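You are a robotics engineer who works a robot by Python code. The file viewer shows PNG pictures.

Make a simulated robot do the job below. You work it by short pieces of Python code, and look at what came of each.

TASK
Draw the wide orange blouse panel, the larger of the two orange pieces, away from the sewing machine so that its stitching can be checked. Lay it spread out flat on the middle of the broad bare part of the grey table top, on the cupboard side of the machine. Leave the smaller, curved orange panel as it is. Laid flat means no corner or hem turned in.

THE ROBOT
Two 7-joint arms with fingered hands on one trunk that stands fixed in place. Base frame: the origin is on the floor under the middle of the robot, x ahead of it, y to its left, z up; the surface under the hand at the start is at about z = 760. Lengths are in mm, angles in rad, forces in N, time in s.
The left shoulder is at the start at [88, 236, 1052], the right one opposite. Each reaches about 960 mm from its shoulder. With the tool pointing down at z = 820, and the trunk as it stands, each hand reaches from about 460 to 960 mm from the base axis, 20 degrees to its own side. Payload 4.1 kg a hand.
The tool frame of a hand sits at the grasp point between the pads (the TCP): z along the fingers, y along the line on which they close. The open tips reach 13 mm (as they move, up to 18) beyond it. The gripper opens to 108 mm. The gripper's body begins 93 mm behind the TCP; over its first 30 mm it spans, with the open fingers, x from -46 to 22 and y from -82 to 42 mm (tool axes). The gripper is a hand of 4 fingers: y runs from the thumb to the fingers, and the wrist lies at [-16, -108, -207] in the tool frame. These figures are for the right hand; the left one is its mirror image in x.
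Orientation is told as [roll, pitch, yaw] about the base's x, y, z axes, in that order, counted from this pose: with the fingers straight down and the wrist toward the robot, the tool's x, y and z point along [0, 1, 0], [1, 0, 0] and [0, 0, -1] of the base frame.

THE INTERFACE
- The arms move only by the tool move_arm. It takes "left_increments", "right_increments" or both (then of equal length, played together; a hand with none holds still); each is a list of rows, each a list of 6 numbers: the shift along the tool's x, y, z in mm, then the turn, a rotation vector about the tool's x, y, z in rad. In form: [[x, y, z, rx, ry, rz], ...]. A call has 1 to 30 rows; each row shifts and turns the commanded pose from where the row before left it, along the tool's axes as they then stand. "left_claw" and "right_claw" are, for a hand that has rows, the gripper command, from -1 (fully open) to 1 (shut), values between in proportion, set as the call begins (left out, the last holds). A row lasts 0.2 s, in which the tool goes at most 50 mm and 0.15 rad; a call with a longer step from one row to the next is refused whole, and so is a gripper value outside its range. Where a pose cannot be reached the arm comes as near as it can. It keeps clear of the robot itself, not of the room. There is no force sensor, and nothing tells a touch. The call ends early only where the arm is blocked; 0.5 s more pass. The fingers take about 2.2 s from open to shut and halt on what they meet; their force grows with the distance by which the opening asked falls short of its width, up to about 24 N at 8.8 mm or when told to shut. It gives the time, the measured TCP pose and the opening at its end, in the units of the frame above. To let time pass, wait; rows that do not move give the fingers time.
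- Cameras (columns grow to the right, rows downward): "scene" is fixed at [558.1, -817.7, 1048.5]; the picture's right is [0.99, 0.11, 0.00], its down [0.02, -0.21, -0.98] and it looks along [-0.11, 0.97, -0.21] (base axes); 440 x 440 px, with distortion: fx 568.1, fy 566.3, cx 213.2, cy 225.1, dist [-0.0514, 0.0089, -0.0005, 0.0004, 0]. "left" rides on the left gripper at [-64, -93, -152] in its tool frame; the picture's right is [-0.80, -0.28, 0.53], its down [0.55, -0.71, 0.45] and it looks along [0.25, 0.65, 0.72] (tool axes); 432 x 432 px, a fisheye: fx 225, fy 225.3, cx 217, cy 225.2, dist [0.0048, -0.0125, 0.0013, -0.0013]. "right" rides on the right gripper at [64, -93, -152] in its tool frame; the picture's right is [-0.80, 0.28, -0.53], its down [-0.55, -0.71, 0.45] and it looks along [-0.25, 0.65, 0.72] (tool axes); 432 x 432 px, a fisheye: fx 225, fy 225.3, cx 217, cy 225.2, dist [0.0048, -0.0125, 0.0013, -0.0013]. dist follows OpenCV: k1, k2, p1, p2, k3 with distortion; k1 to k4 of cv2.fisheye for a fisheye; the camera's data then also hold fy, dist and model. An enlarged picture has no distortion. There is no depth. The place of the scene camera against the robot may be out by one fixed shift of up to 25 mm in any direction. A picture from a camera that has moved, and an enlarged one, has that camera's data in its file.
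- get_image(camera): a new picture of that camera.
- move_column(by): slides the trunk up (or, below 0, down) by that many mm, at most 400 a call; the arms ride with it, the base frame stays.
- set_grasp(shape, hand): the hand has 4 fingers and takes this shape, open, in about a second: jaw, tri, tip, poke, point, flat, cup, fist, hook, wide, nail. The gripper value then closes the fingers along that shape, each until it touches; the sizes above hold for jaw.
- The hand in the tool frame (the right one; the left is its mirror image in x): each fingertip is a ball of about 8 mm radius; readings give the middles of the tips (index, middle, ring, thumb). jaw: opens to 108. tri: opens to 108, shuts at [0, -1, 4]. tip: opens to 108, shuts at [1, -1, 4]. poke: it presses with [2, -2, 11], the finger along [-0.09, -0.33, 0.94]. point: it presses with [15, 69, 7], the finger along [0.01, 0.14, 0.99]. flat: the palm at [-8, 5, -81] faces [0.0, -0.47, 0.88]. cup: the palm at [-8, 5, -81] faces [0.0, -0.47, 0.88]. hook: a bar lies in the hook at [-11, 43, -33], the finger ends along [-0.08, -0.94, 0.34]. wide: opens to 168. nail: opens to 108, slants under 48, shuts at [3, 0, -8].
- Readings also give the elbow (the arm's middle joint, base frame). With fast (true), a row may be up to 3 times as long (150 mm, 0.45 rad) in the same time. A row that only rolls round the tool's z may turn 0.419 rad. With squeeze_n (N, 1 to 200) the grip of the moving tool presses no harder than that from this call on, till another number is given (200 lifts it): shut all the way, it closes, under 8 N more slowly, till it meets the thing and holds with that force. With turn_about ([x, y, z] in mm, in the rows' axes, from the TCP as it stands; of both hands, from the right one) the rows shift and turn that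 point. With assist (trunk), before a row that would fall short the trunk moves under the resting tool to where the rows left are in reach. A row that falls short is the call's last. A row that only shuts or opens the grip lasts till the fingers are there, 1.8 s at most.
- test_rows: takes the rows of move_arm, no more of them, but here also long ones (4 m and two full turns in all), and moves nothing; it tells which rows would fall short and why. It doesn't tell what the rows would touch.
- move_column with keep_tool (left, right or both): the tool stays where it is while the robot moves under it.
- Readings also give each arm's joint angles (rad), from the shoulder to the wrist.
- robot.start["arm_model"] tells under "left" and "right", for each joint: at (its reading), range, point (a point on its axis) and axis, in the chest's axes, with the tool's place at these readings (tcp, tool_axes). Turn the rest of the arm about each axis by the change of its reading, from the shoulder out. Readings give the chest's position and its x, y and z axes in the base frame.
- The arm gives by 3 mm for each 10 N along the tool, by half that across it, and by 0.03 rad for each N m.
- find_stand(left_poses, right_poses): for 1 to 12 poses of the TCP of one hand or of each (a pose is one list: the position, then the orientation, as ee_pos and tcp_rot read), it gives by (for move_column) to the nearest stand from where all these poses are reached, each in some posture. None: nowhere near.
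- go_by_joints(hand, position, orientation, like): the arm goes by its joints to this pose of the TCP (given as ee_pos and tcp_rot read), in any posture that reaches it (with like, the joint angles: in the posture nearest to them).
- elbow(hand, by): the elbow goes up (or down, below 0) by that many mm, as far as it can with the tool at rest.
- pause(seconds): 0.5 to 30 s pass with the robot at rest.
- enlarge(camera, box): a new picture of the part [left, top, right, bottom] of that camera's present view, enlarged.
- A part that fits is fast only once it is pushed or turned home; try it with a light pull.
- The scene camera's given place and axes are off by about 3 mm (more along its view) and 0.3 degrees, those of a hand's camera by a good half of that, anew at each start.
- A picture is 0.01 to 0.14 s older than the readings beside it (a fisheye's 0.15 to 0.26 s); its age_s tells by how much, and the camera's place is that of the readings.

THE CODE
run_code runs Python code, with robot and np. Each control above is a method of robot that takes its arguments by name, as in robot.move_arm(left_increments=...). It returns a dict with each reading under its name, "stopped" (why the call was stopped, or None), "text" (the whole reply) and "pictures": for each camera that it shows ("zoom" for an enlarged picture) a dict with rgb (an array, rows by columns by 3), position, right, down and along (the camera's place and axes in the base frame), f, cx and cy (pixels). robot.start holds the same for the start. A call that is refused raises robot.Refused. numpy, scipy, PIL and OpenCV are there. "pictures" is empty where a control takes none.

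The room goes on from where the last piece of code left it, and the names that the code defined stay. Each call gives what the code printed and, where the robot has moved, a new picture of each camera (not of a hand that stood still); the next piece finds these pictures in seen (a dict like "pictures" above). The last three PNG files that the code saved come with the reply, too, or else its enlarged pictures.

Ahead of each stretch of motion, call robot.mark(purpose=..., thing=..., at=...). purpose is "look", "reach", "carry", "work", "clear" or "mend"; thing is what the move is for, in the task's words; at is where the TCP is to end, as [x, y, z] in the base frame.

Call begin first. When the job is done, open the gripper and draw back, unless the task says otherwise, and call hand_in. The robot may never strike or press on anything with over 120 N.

Request:
begin()

```text
The code runs in /workdir/runs/start0.
t: 0.0
left_ee_pos: [611.8, 240.0, 989.6]
left_tcp_rot: [0.0, 0.002, -0.001]
left_finger_gap: 107.8
left_shape: jaw
left_fingertips: [[-9.3, 60.3, 4.3], [9.4, 61.7, 3.9], [28.1, 61.7, 0.7], [7.2, -60.6, 2.3]]
left_joint angles: [0.974, 0.841, -0.344, 2.194, 0.956, -2.016, 0.995]
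left_elbow: [381.4, 463.3, 952.2]
right_ee_pos: [617.3, -280.1, 985.3]
right_tcp_rot: [-0.001, 0.004, 0.0]
right_finger_gap: 107.6
right_shape: jaw
right_fingertips: [[7.6, 61.1, 4.2], [-9.5, 61.9, 3.9], [-27.8, 62.1, 0.1], [-7.1, -61.2, 1.4]]
right_joint angles: [1.054, 1.203, -0.595, 2.19, 1.148, -1.642, 1.079]
right_elbow: [318.5, -540.8, 1043.5]
trunk travel left (down, up): [-550.0, 390.0]
chest position: [4.7, -0.6, 1042.8]
chest axes: [[1.0, -0.0002, -0.0041], [0.0002, 1.0, 0.0003], [0.0041, -0.0003, 1.0]]
at 0 s; pictures: scene, right, left
```

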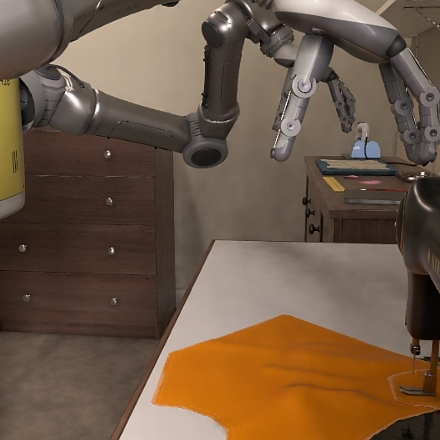

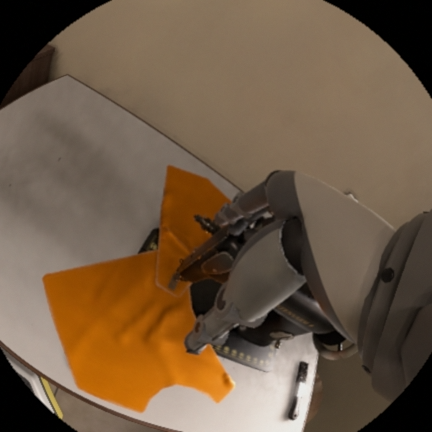

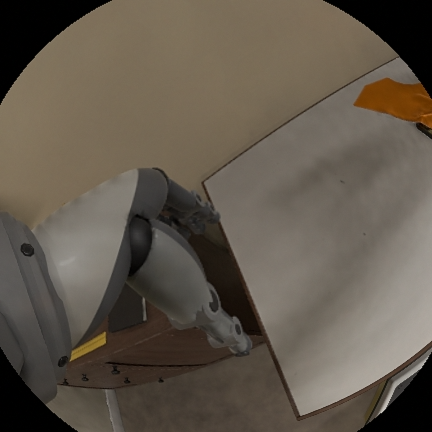

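```python
import numpy as np, cv2, json
from PIL import Image
print({k:(v if k not in('pictures','text') else None) for k,v in robot.start.items()})
for c,p in robot.start['pictures'].items():
    print(c,{k:v for k,v in p.items() if k!='rgb'})
r=robot.enlarge(camera='right',box=[20,140,300,420])
Image.fromarray(r['pictures']['zoom']['rgb']).save('a.png'); print({k:v for k,v in r['pictures']['zoom'].items() if k!='rgb'}, r['pictures']['zoom']['rgb'].shape)
r=robot.enlarge(camera='scene',box=[140,140,440,440])
Image.fromarray(r['pictures']['zoom']['rgb']).save('b.png')
```

```text
{'stopped': None, 'text': None, 't': 0.0, 'left_ee_pos': [611.8, 240.0, 989.6], 'left_tcp_rot': [0.0, 0.002, -0.001], 'left_finger_gap': 107.8, 'left_shape': 'jaw', 'left_fingertips': [[-9.3, 60.3, 4.3], [9.4, 61.7, 3.9], [28.1, 61.7, 0.7], [7.2, -60.6, 2.3]], 'left_joint angles': [0.974, 0.841, -0.344, 2.194, 0.956, -2.016, 0.995], 'left_elbow': [381.4, 463.3, 952.2], 'right_ee_pos': [617.3, -280.1, 985.3], 'right_tcp_rot': [-0.001, 0.004, 0.0], 'right_finger_gap': 107.6, 'right_shape': 'jaw', 'right_fingertips': [[7.6, 61.1, 4.2], [-9.5, 61.9, 3.9], [-27.8, 62.1, 0.1], [-7.1, -61.2, 1.4]], 'right_joint angles': [1.054, 1.203, -0.595, 2.19, 1.148, -1.642, 1.079], 'right_elbow': [318.5, -540.8, 1043.5], 'trunk travel left (down, up)': [-550.0, 390.0], 'chest position': [4.7, -0.6, 1042.8], 'chest axes': [[1.0, -0.0002, -0.0041], [0.0002, 1.0, 0.0003], [0.0041, -0.0003, 1.0]], 'pictures': None, 'arm_model': {'left': {'at': [0.97459, 0.84142, -0.34331, 2.1937, 0.95627, -2.01498, 0.99554], 'range': [[-1.15192, 2.96706], [-0.40143, 2.56563], [-2.56563, 2.56563], [0.03491, 2.51327], [-2.86234, 2.86234], [-2.00713, 2.00713], [-3.00197, 3.00197]], 'point': [[65.7, 166.0, 0.5], [83.7, 236.8, 9.7], [165.3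, 309.6, -25.3], [376.8, 464.6, -89.0], [421.0, 392.1, -18.8], [493.6, 257.6, 158.1], [527.0, 257.6, 114.4]], 'axis': [[0.0012, -0.9554, -0.2952], [0.5583, -0.2443, 0.7929], [-0.7104, -0.6345, 0.3047], [0.2157, -0.6083, -0.7639], [-0.1298, 0.7575, -0.6398], [-0.6664, -0.5445, -0.5093], [-0.6071, -0.0002, 0.7946]], 'slides': [False, False, False, False, False, False, False], 'tcp': [603.2, 241.4, -48.2], 'tool_axes': [[-0.0004, 1.0, -0.0001], [1.0, 0.0004, 0.0067], [0.0067, -0.0001, -1.0]]}, 'right': {'at': [1.054, 1.20166, -0.59586, 2.18969, 1.14912, -1.64305, 1.07792], 'range': [[-1.15192, 2.96706], [-0.40143, 2.56563], [-2.56563, 2.56563], [0.03491, 2.51327], [-2.86234, 2.86234], [-2.00713, 2.00713], [-3.00197, 3.00197]], 'point': [[65.7, -165.3, 0.6], [84.6, -235.7, 11.2], [146.5, -332.1, 4.5], [316.1, -542.1, 0.8], [379.3, -462.0, 42.5], [499.1, -295.4, 154.5], [532.5, -295.4, 110.8]], 'axis': [[-0.0012, -0.9552, 0.2958], [-0.4906, -0.2572, -0.8325], [0.5395, -0.8399, -0.0585], [-0.2909, -0.2512, 0.9232], [0.3305, 0.8791, 0.3433], [0.7002, -0.4723, 0.5354], [0.6074, -0.0003, -0.7944]], 'slides': [False, False, False, False, False, False, False], 'tcp': [608.8, -279.3, -51.7], 'tool_axes': [[-0.0007, 1.0, -0.0008], [1.0, 0.0007, 0.007], [0.007, -0.0008, -1.0]]}}}
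scene {'position': array([ 558.1, -817.7, 1048.5]), 'right': array([0.9935, 0.1137, 0.    ]), 'down': array([ 0.0235, -0.2055, -0.9784]), 'along': array([-0.1113,  0.972 , -0.2069]), 'f': 568.1, 'cx': 213.2, 'cy': 225.1, 'fy': 566.3, 'dist': array([-0.0514,  0.0089, -0.0005,  0.0004,  0.    ]), 'model': 'radial', 'age_s': 0.122}
right {'position': array([ 524. , -215.7, 1135.9]), 'right': array([ 0.2841, -0.7979,  0.5318]), 'down': array([-0.7063, -0.5491, -0.4467]), 'along': array([ 0.6484, -0.2487, -0.7195]), 'f': 225.0, 'cx': 217.0, 'cy': 225.2, 'fy': 225.3, 'dist': array([ 0.0048, -0.0125,  0.0013, -0.0013]), 'model': 'fisheye', 'age_s': 0.184}
left {'position': array([ 518.9,  177.5, 1141.3]), 'right': array([-0.284 , -0.7971, -0.5329]), 'down': array([-0.706 ,  0.5499, -0.4463]), 'along': array([ 0.6488,  0.2495, -0.7189]), 'f': 225.0, 'cx': 217.0, 'cy': 225.2, 'fy': 225.3, 'dist': array([ 0.0048, -0.0125,  0.0013, -0.0013]), 'model': 'fisheye', 'age_s': 0.184}
{'position': array([ 524. , -215.7, 1135.9]), 'right': array([ 0.2841, -0.7979,  0.5318]), 'down': array([-0.7063, -0.5491, -0.4467]), 'along': array([ 0.6484, -0.2487, -0.7195]), 'f': 159.4, 'cx': 341.6, 'cy': 90.0, 'age_s': 0.184} (432, 432, 3)
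at 0 s; pictures: a.png, b.png
```

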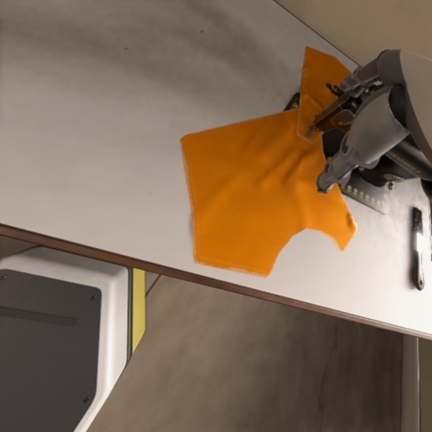

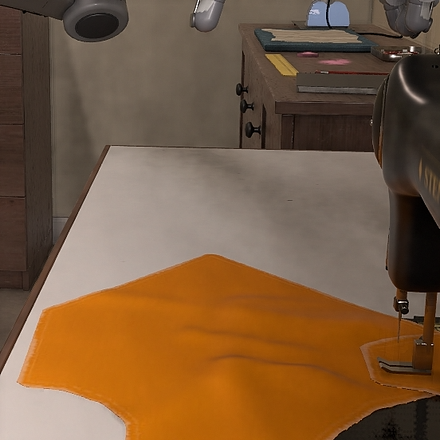

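```python
r=robot.enlarge(camera='scene',box=[350,330,440,420]); Z1=r['pictures']['zoom']
Image.fromarray(r['pictures']['zoom']['rgb']).resize((880,880),Image.LANCZOS).save('a.png')
r=robot.enlarge(camera='right',box=[125,215,235,325]); Z2=r['pictures']['zoom']
Image.fromarray(r['pictures']['zoom']['rgb']).resize((864,864),Image.LANCZOS).save('b.png')
r=robot.enlarge(camera='right',box=[130,150,260,280]); Z3=r['pictures']['zoom']
Image.fromarray(r['pictures']['zoom']['rgb']).resize((864,864),Image.LANCZOS).save('c.png')
```

```text
at 0 s; pictures: a.png, b.png, c.png
```

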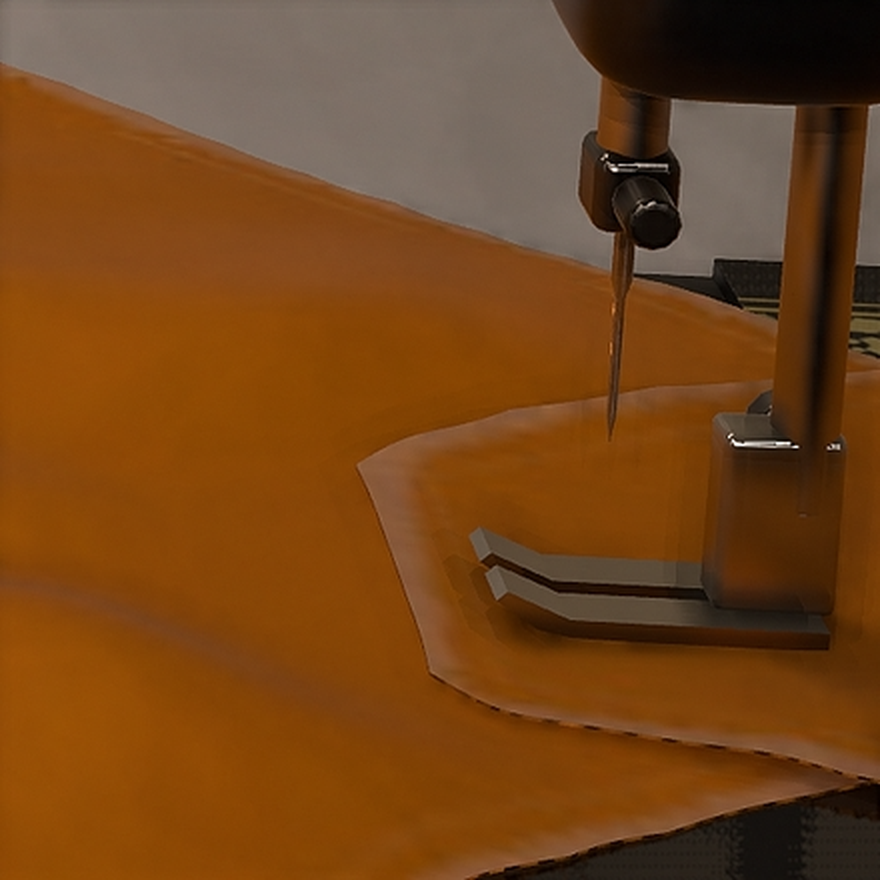

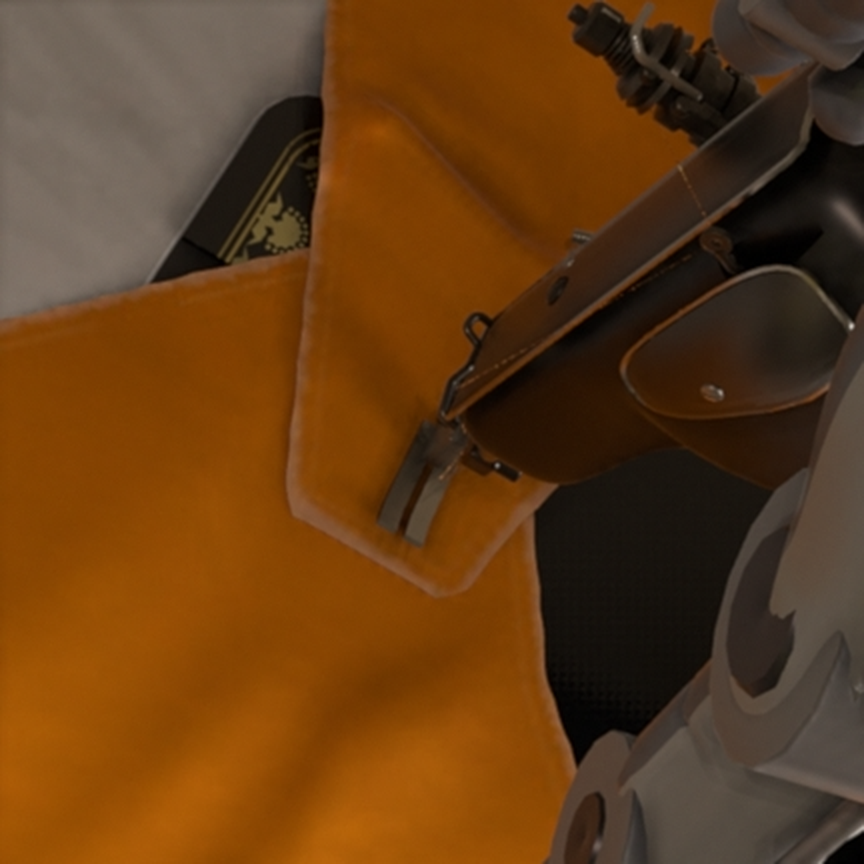

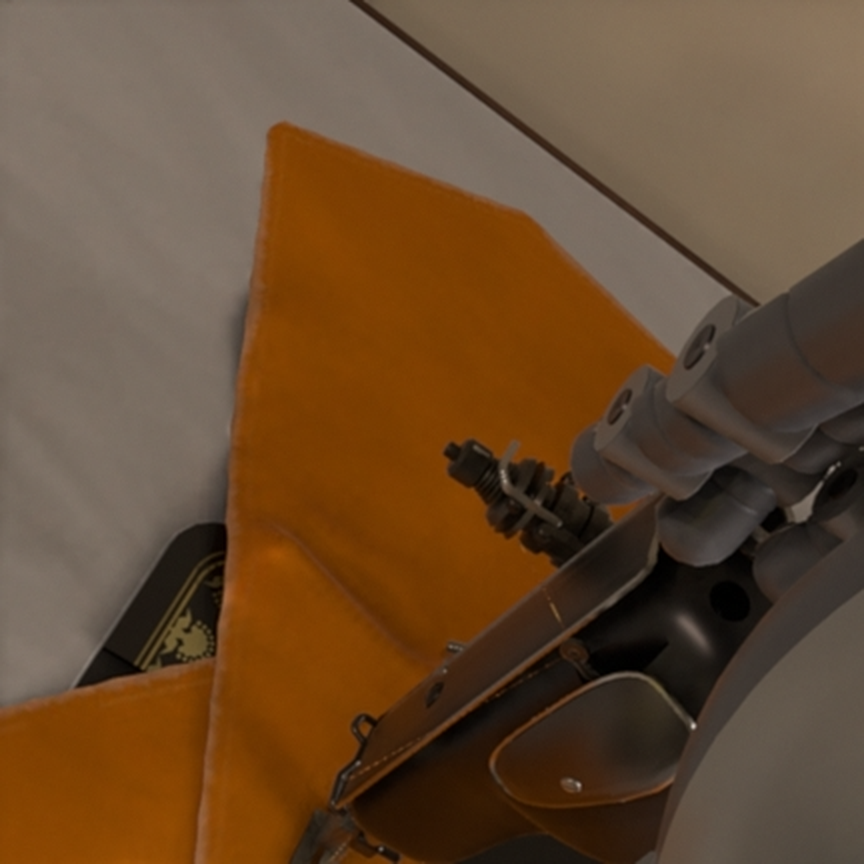

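```python
def proj(cam,P):
    P=np.asarray(P,float); d=P-np.array(cam['position'])
    x=d@np.array(cam['right']); y=d@np.array(cam['down']); z=d@np.array(cam['along'])
    f=cam['f']; fy=cam.get('fy',f); m=cam.get('model')
    if m=='fisheye':
        r=np.hypot(x,y); th=np.arctan2(r,z); k=cam['dist']
        thd=th*(1+k[0]*th**2+k[1]*th**4+k[2]*th**6+k[3]*th**8)
        s=thd/np.maximum(r,1e-9); u=f*x*s+cam['cx']; v=fy*y*s+cam['cy']; ok=th<1.3
    else:
        zz=np.where(z>1,z,np.nan); a=x/zz;b=y/zz
        if m=='radial':
            k=cam['dist']; r2=a*a+b*b; g=1+k[0]*r2+k[1]*r2**2+k[4]*r2**3
            a,b=a*g+2*k[2]*a*b+k[3]*(r2+2*a*a), b*g+k[2]*(r2+2*b*b)+2*k[3]*a*b
            ok=(z>1)&(r2<1)
        else: ok=z>1
        u=f*a+cam['cx']; v=fy*b+cam['cy']
    return np.where(ok,u,-1e4),np.where(ok,v,-1e4)
def ray(cam,u,v):
    f=cam['f']; fy=cam.get('fy',f); m=cam.get('model')
    a=(u-cam['cx'])/f;b=(v-cam['cy'])/fy
    if m=='fisheye':
        thd=np.hypot(a,b);th=thd;k=cam['dist']
        for _ in range(20): th=thd/(1+k[0]*th**2+k[1]*th**4+k[2]*th**6+k[3]*th**8)
        d=np.array([a/thd*np.sin(th),b/thd*np.sin(th),np.cos(th)])
    elif m=='radial':
        p=cv2.undistortPoints(np.array([[[u,v]]],float),np.array([[f,0,cam['cx']],[0,fy,cam['cy']],[0,0,1]]),np.array(cam['dist']))[0,0]
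        d=np.array([p[0],p[1],1])
    else: d=np.array([a,b,1])
    w=d[0]*np.array(cam['right'])+d[1]*np.array(cam['down'])+d[2]*np.array(cam['along'])
    return w/np.linalg.norm(w)
def hit(cam,u,v,z=760):
    d=ray(cam,u,v);o=np.array(cam['position']);return o+d*(z-o[2])/d[2]
def tri(*obs):
    A=np.zeros((3,3));b=np.zeros(3)
    for cam,u,v in obs:
        d=ray(cam,u,v);M=np.eye(3)-np.outer(d,d);A+=M;b+=M@np.array(cam['position'])
    P=np.linalg.solve(A,b)
    res=[np.linalg.norm(np.cross(P-np.array(c['position']),ray(c,u,v))) for c,u,v in obs]
    return P.round(1),np.round(res,1)
def ortho(cam,z=760,xr=(250,1050),yr=(-650,450),s=1.0,grid=True):
    H=int((xr[1]-xr[0])*s);W=int((yr[1]-yr[0])*s)
    X,Y=np.meshgrid(xr[1]-(np.arange(H)+.5)/s,yr[1]-(np.arange(W)+.5)/s,indexing='ij')
    u,v=proj(cam,np.stack([X,Y,np.full_like(X,z)],-1))
    im=cv2.remap(np.ascontiguousarray(cam['rgb']),u.astype(np.float32),v.astype(np.float32),cv2.INTER_CUBIC)
    if grid: im=addgrid(im,xr,yr,s)
    return im
def addgrid(im,xr,yr,s,step=100):
    im=im.copy();ov=im.copy()
    for x in range(int(np.ceil(xr[0]/step))*step,xr[1]+1,step):
        r=int((xr[1]-x)*s);cv2.line(ov,(0,r),(im.shape[1],r),(0,255,255),1);cv2.putText(im,str(x),(2,r-2),0,0.4,(0,255,255),1);cv2.putText(ov,str(x),(2,r-2),0,0.4,(0,255,255),1)
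    for y in range(int(np.ceil(yr[0]/step))*step,yr[1]+1,step):
        c=int((yr[1]-y)*s);cv2.line(ov,(c,0),(c,im.shape[0]),(0,255,255),1);cv2.putText(im,str(y),(c+2,12),0,0.4,(0,255,255),1);cv2.putText(ov,str(y),(c+2,12),0,0.4,(0,255,255),1)
    return cv2.addWeighted(im,.7,ov,.3,0)
S0=robot.start['pictures']
Image.fromarray(ortho(S0['right'])).save('a.png')
Image.fromarray(ortho(S0['left'])).save('b.png')
Image.fromarray(ortho(S0['scene'])).save('c.png')
```

```text
at 0 s; pictures: a.png, b.png, c.png
```

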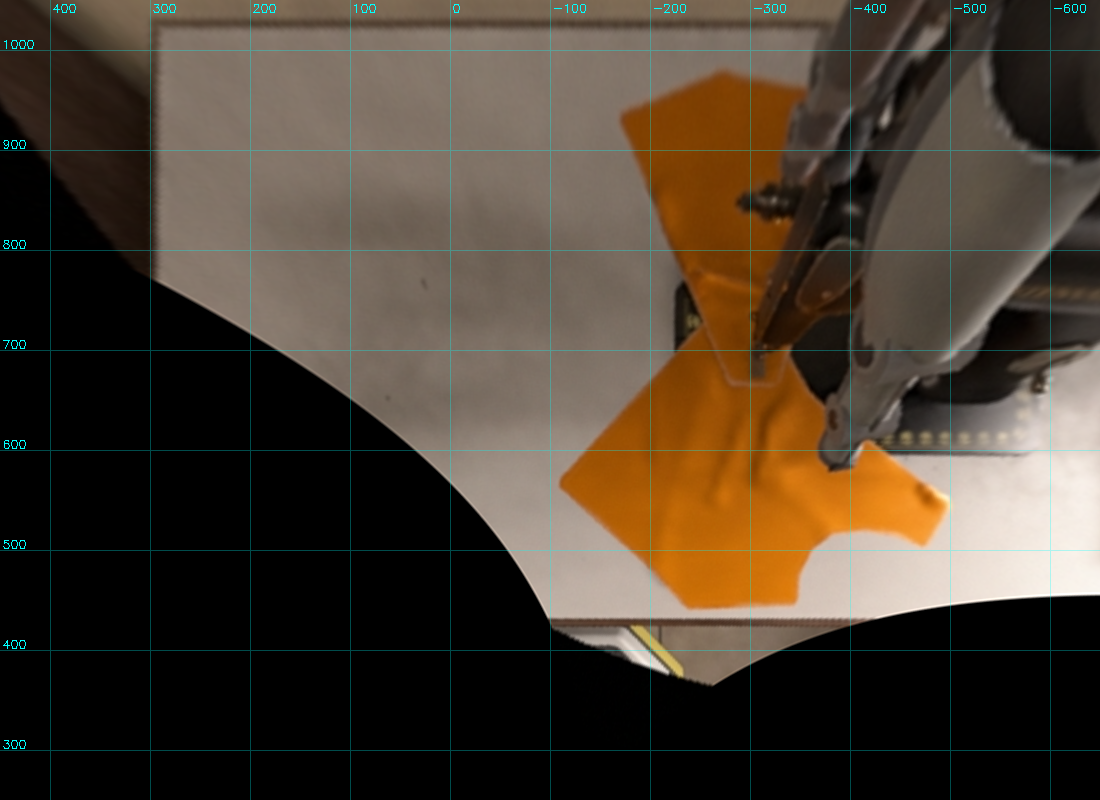

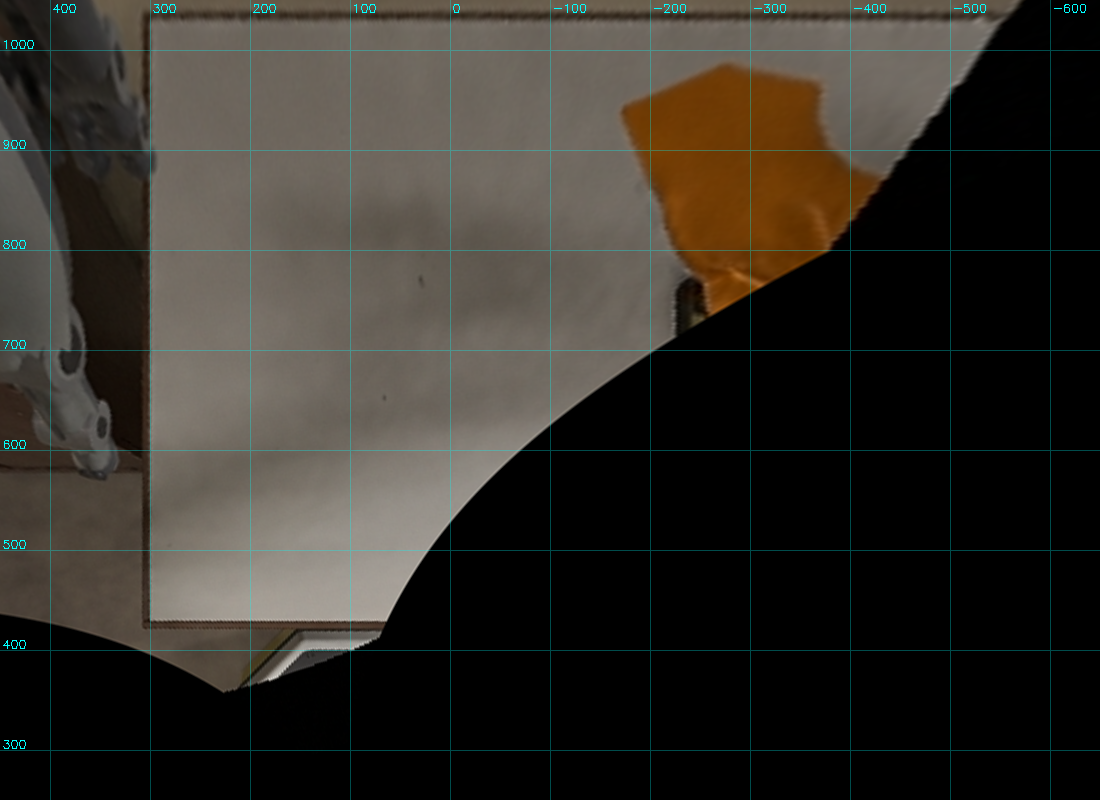

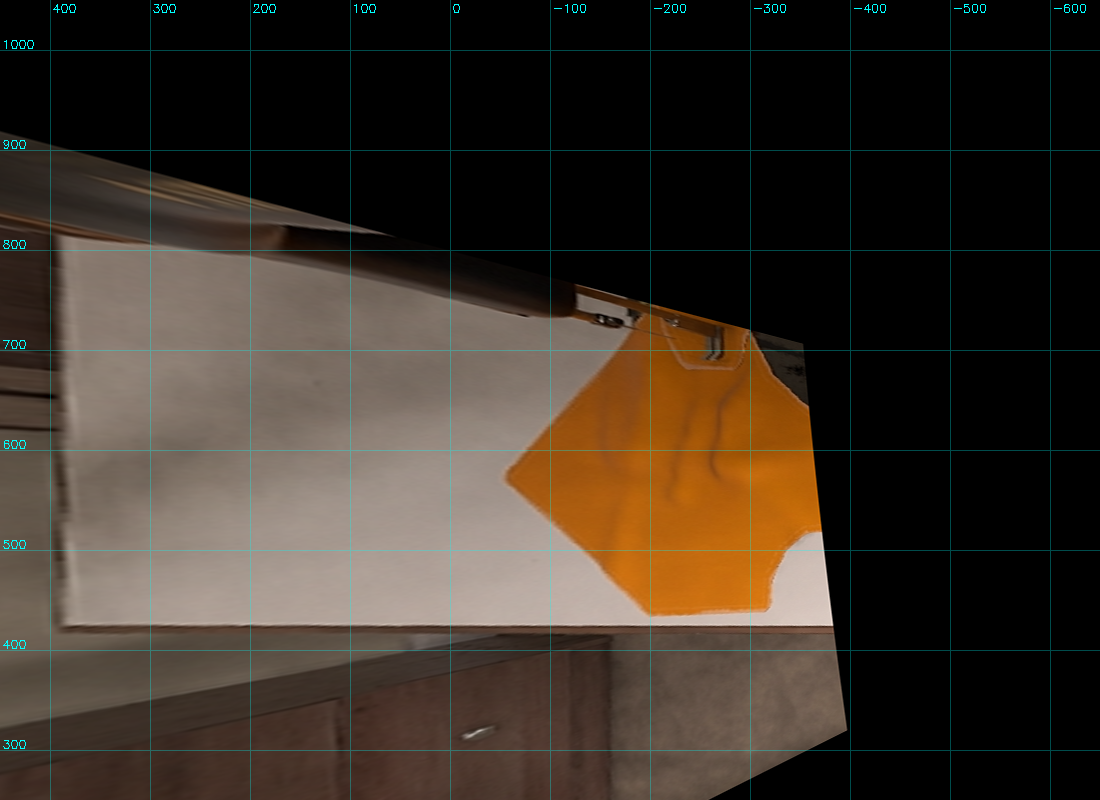

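```python
def ortho_hi(name,cam,z=760,xr=(400,1050),yr=(-650,-50),s=1.5,tile=72,grid=True,adj=None):
    H=int((xr[1]-xr[0])*s);W=int((yr[1]-yr[0])*s)
    X,Y=np.meshgrid(xr[1]-(np.arange(H)+.5)/s,yr[1]-(np.arange(W)+.5)/s,indexing='ij')
    P=np.stack([X,Y,np.full_like(X,z)],-1)
    if adj is not None: P=P-adj
    u,v=proj(cam,P); n=cam['rgb'].shape[0]
    out=np.zeros((H,W,3),np.uint8); done=np.zeros((H,W),bool)
    for u0 in range(0,n,tile):
        for v0 in range(0,n,tile):
            m=(u>=u0)&(u<u0+tile)&(v>=v0)&(v<v0+tile)
            if m.sum()<20: continue
            pad=8
            box=[max(u0-pad,0),max(v0-pad,0),min(u0+tile+pad,n),min(v0+tile+pad,n)]
            try: zc=robot.enlarge(camera=name,box=box)['pictures']['zoom']
            except Exception as e: print(box,e); continue
            uu,vv=proj(zc,P); N=zc['rgb'].shape
            im=cv2.remap(np.ascontiguousarray(zc['rgb']),uu.astype(np.float32),vv.astype(np.float32),cv2.INTER_LINEAR)
            ok=(uu>=0)&(uu<N[1]-1)&(vv>=0)&(vv<N[0]-1)
            w=ok&(m|~done); out[w]=im[w]; done|=ok&m
    return addgrid(out,xr,yr,s) if grid else out
A=ortho_hi('right',S0['right'],tile=100); Image.fromarray(A).save('a.png')
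r=robot.enlarge(camera='left',box=[332,50,432,150]); Image.fromarray(r['pictures']['zoom']['rgb']).resize((864,864),Image.LANCZOS).save('b.png')
r=robot.enlarge(camera='right',box=[170,310,330,430]); Image.fromarray(r['pictures']['zoom']['rgb']).resize((864,864),Image.LANCZOS).save('c.png'); print(r['pictures']['zoom']['rgb'].shape)
```

```text
(432, 432, 3)
at 0 s; pictures: a.png, b.png, c.png
```

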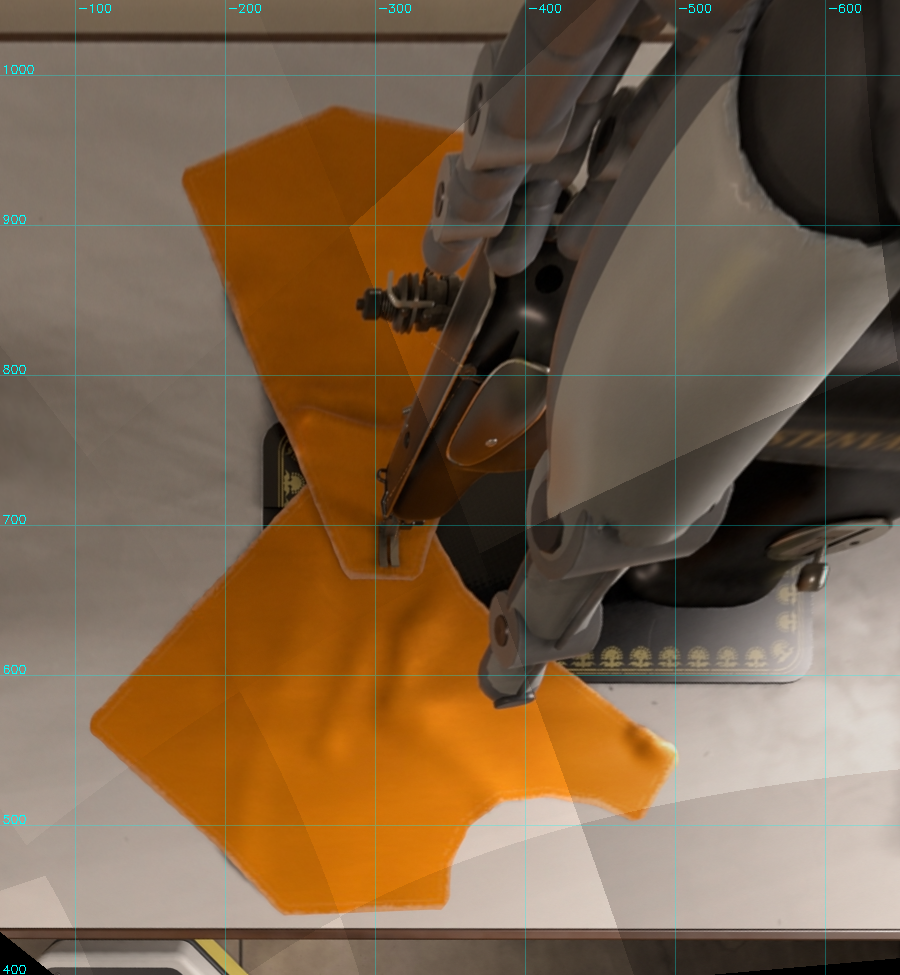

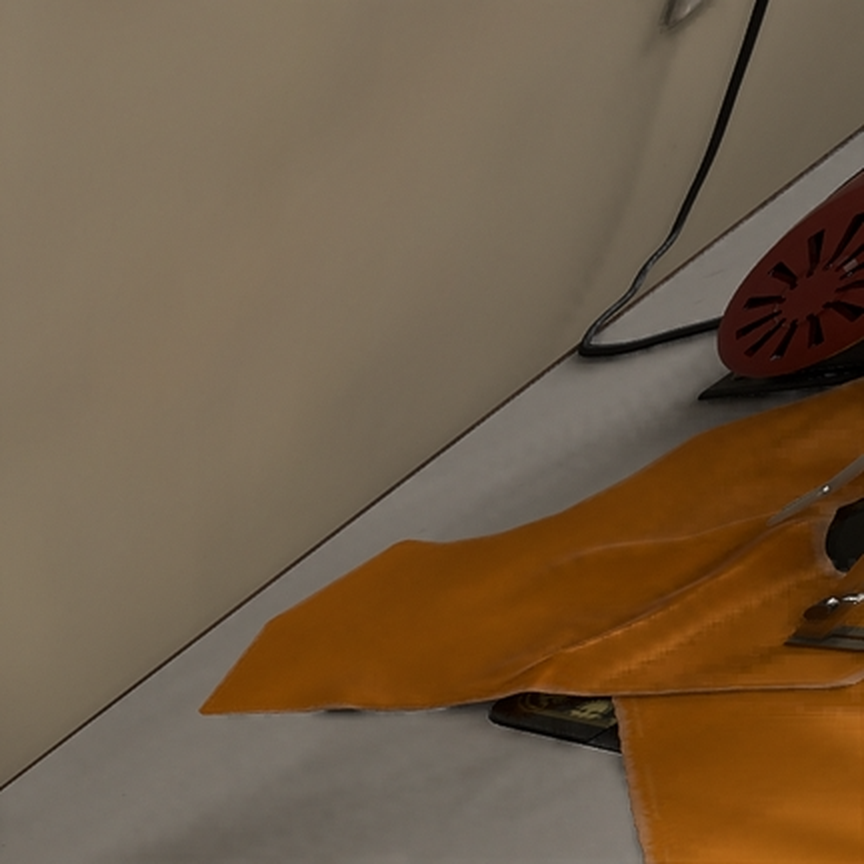

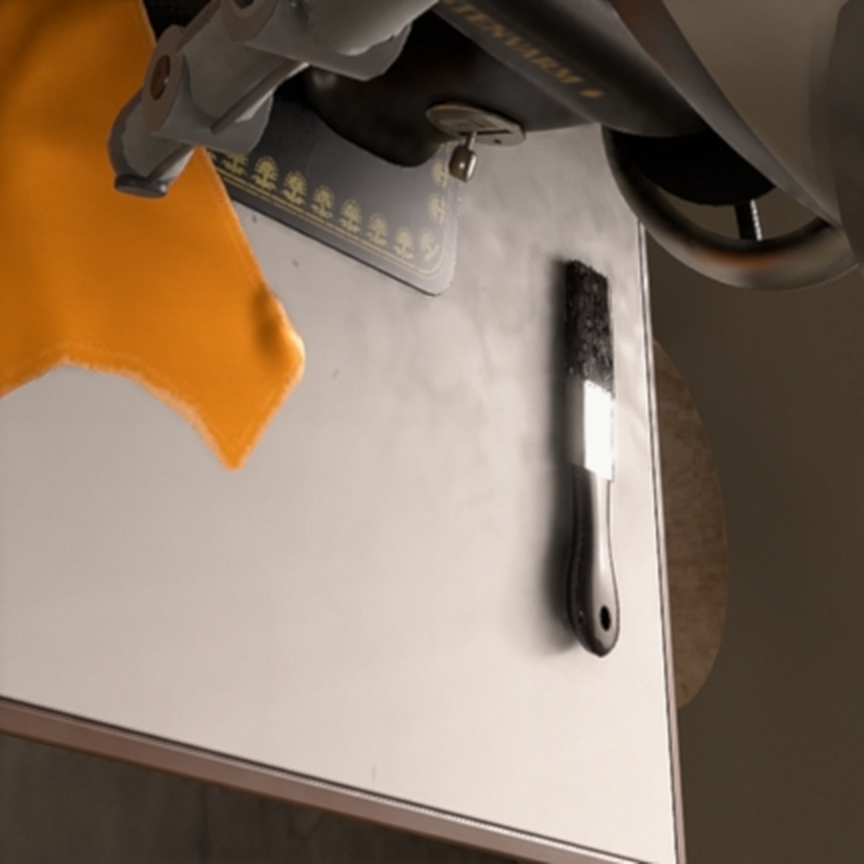

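```python
zl=robot.enlarge(camera='left',box=[332,50,432,150])['pictures']['zoom']
zl2=robot.enlarge(camera='left',box=[302,40,432,170])['pictures']['zoom']
Image.fromarray(zl2['rgb']).resize((864,864),Image.LANCZOS).save('b.png')
zl3=robot.enlarge(camera='left',box=[372,60,432,120])['pictures']['zoom']
Image.fromarray(zl3['rgb']).resize((864,864),Image.LANCZOS).save('c.png')
Image.fromarray(ortho(zl2,xr=(400,1050),yr=(-750,-50),s=1.4)).save('a.png')
```

```text
at 0 s; pictures: b.png, c.png, a.png
```

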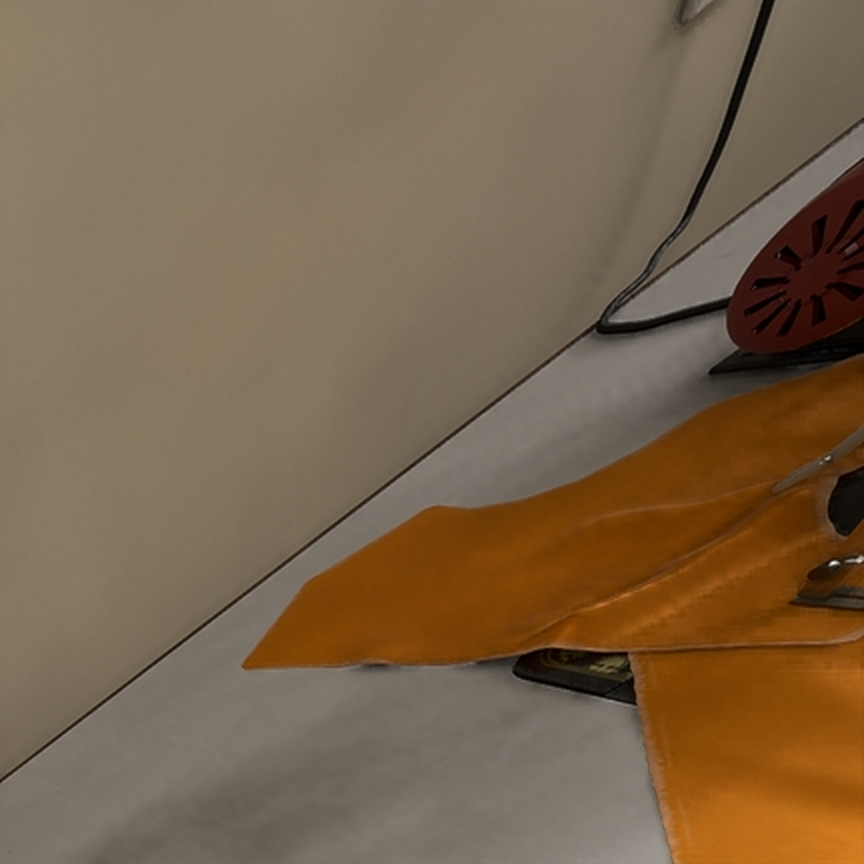

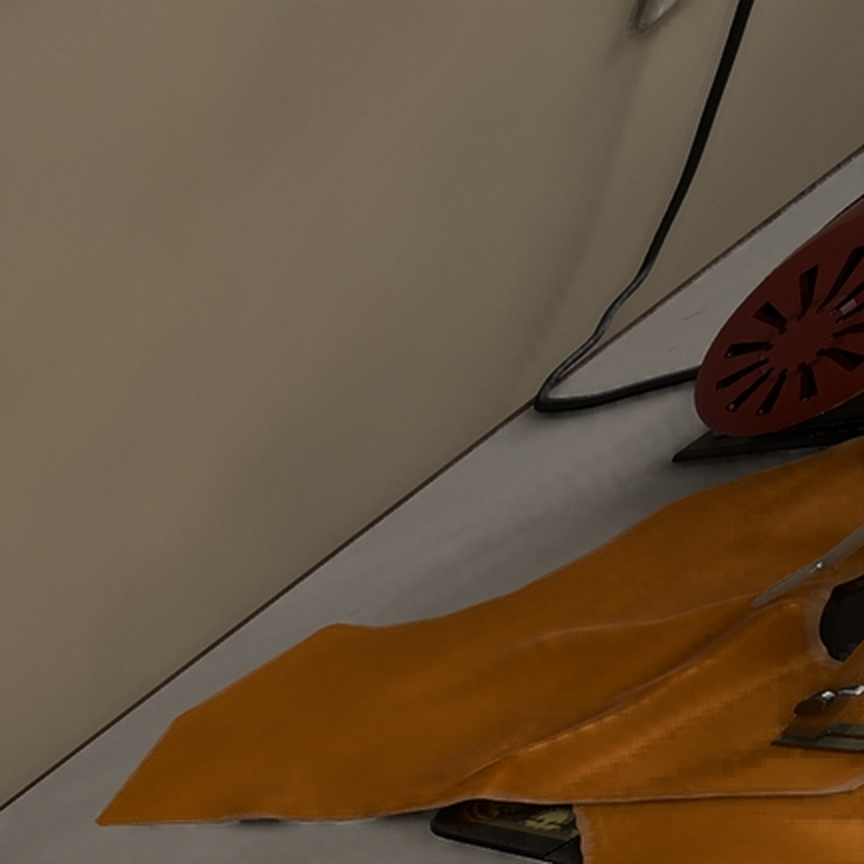

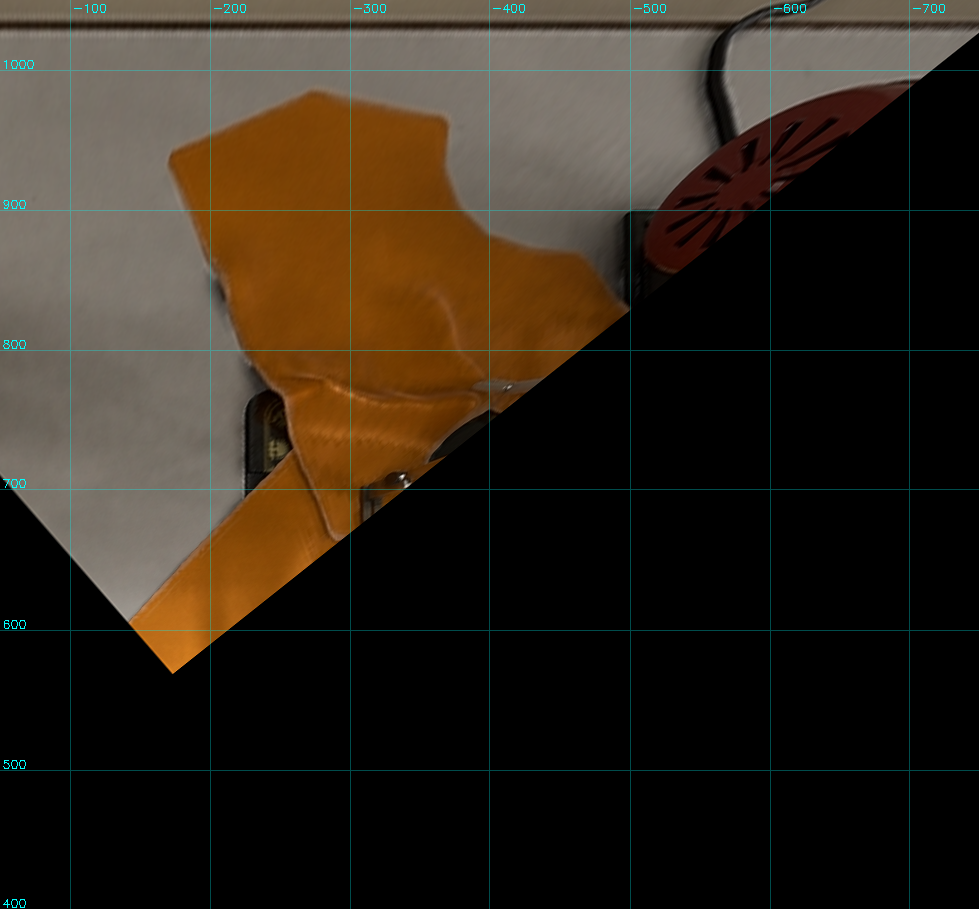

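```python
for z in (zl,zl2,zl3): print(z['f'],z['cx'],z['cy'],(432-z['cx'])/z['f'],(0-z['cx'])/z['f'],(0-z['cy'])/z['f'],(432-z['cy'])/z['f'])
def area(p):
    p=np.array(p,float);x,y=p[:,0],p[:,1];c=x*np.roll(y,-1)-np.roll(x,-1)*y;A=c.sum()/2
    return abs(A),((x+np.roll(x,-1))*c).sum()/6/A,((y+np.roll(y,-1))*c).sum()/6/A
near=[(568,-109),(727,-256),(775,-302),(760,-318),(695,-340),(655,-363),(605,-425),(546,-502),(503,-476),(517,-445),(518,-385),(500,-362),(475,-350),(446,-347),(441,-239)]
far=[(938,-171),(985,-275),(965,-370),(925,-369),(895,-385),(873,-425),(870,-465),(815,-510),(790,-490),(770,-420),(720,-355),(665,-325),(665,-280)]
print(area(near),area(far))
z4=robot.enlarge(camera='left',box=[300,0,432,300])['pictures']['zoom']; print(z4['f'],z4['cx'],z4['cy'])
Image.fromarray(z4['rgb']).resize((864,864),Image.LANCZOS).save('b.png')
z5=robot.enlarge(camera='left',box=[390,90,432,200])['pictures']['zoom']; print(z5['f'],z5['cx'],z5['cy'])
Image.fromarray(z5['rgb']).resize((864,864),Image.LANCZOS).save('c.png')
Image.fromarray(ortho(z4,xr=(400,1050),yr=(-750,-50),s=1.4)).save('a.png')
```

```text
245.2 -93.9 525.5 2.144779771615008 0.382952691680261 -2.1431484502446985 -0.38132137030995106
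229.6 -60.5 492.1 2.145034843205575 0.2635017421602788 -2.1432926829268295 -0.2617595818815332
283.1 -175.5 607.1 2.145884846344048 0.619922288943836 -2.144471918050159 -0.618509360649947
(np.float64(63993.5), np.float64(580.9606522537446), np.float64(-291.70295941514894)) (np.float64(57230.0), np.float64(837.616823926845), np.float64(-322.05336653270433))
161.2 86.0 345.6
215.7 -30.7 462.3
at 0 s; pictures: b.png, c.png, a.png
```

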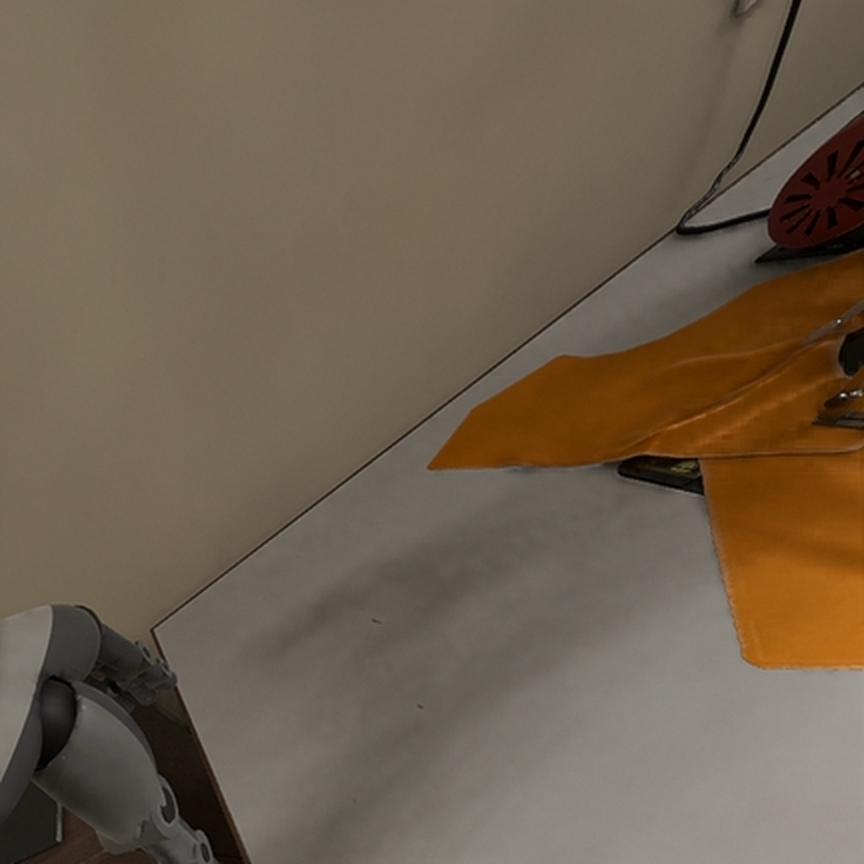

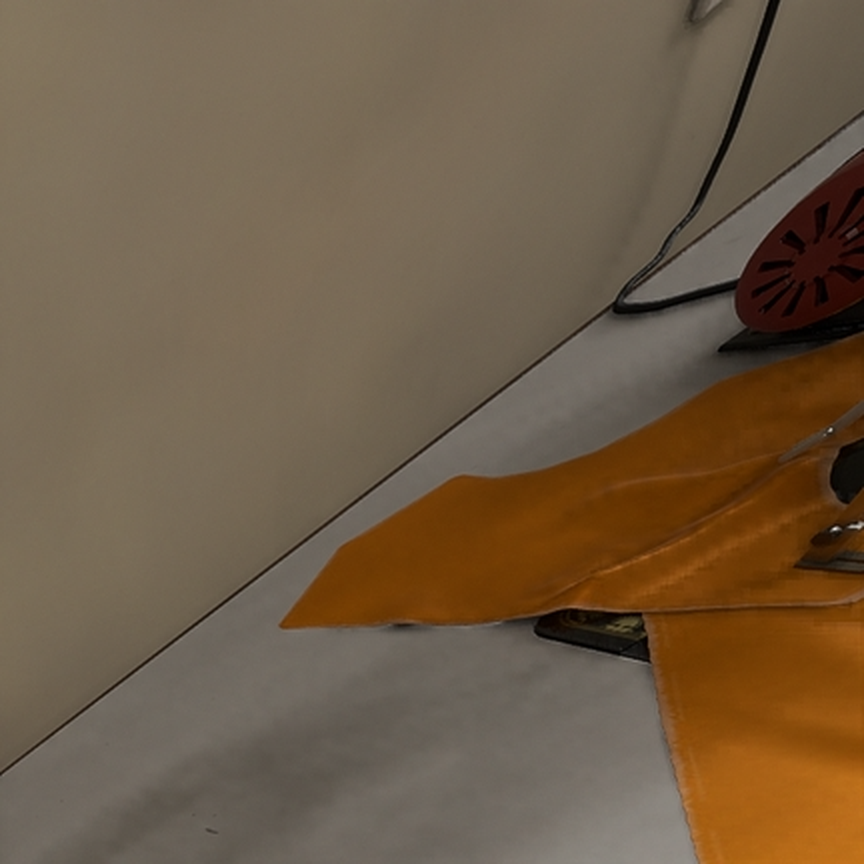

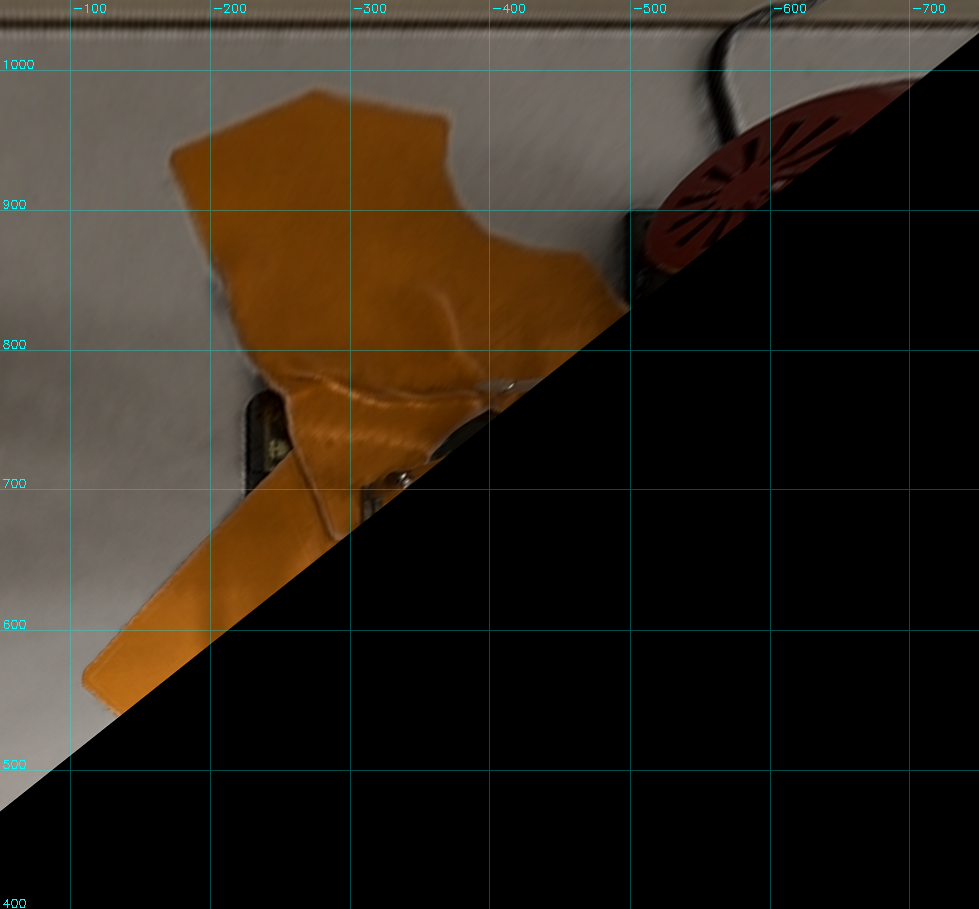

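```python
def zoom(name,cam,P,half=18,fn=None,scale=2):
    u,v=proj(cam,np.array(P,float)); u=float(u);v=float(v); n=cam['rgb'].shape[0]
    u=min(max(u,half),n-half); v=min(max(v,half),n-half)
    z=robot.enlarge(camera=name,box=[int(u-half),int(v-half),int(u+half),int(v+half)])['pictures']['zoom']
    if fn: Image.fromarray(z['rgb']).resize((z['rgb'].shape[1]*scale,z['rgb'].shape[0]*scale),Image.LANCZOS).save(fn)
    return z
def spot(z,P,rad=40):
    u,v=proj(z,np.array(P,float));u=int(u);v=int(v)
    g=cv2.cvtColor(z['rgb'],cv2.COLOR_RGB2GRAY).astype(np.float32)
    d=cv2.GaussianBlur(g,(0,0),12)-cv2.GaussianBlur(g,(0,0),1.5)
    m=np.zeros_like(d);m[max(v-rad,0):v+rad,max(u-rad,0):u+rad]=1;d*=m
    w=np.where(d>0.5*d.max(),d,0);yy,xx=np.indices(d.shape)
    return (w*xx).sum()/w.sum(),(w*yy).sum()/w.sum(),d.max()
for P in [(769,28,760),(653,65,760)]:
    a=zoom('left',S0['left'],P,36);b=zoom('right',S0['right'],P,36)
    sa=spot(a,P,25);sb=spot(b,P,25);print(sa,sb,tri((a,sa[0],sa[1]),(b,sb[0],sb[1])))
zr=zoom('right',S0['right'],(546,-490,760),30,'a.png')
zs=zoom('right',S0['right'],(690,-310,770),22,'b.png')
zc=robot.enlarge(camera='scene',box=[380,350,440,410])['pictures']['zoom'];Image.fromarray(zc['rgb']).resize((880,880),Image.LANCZOS).save('c.png')
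```

```text
(np.float64(186.9796804388958), np.float64(241.78995567638603), np.float32(28.003967)) (np.float64(269.41225580402136), np.float64(256.8941561705722), np.float32(23.769028)) (array([769.3,  27.6, 756.1]), array([0.5, 0.5]))
(np.float64(188.23988585653566), np.float64(215.48074519574897), np.float32(34.0775)) (np.float64(119.01248073761303), np.float64(236.31054174141164), np.float32(28.492935)) (array([652.7,  64.5, 755.8]), array([0.2, 0.2]))
at 0 s; pictures: a.png, b.png, c.png
```

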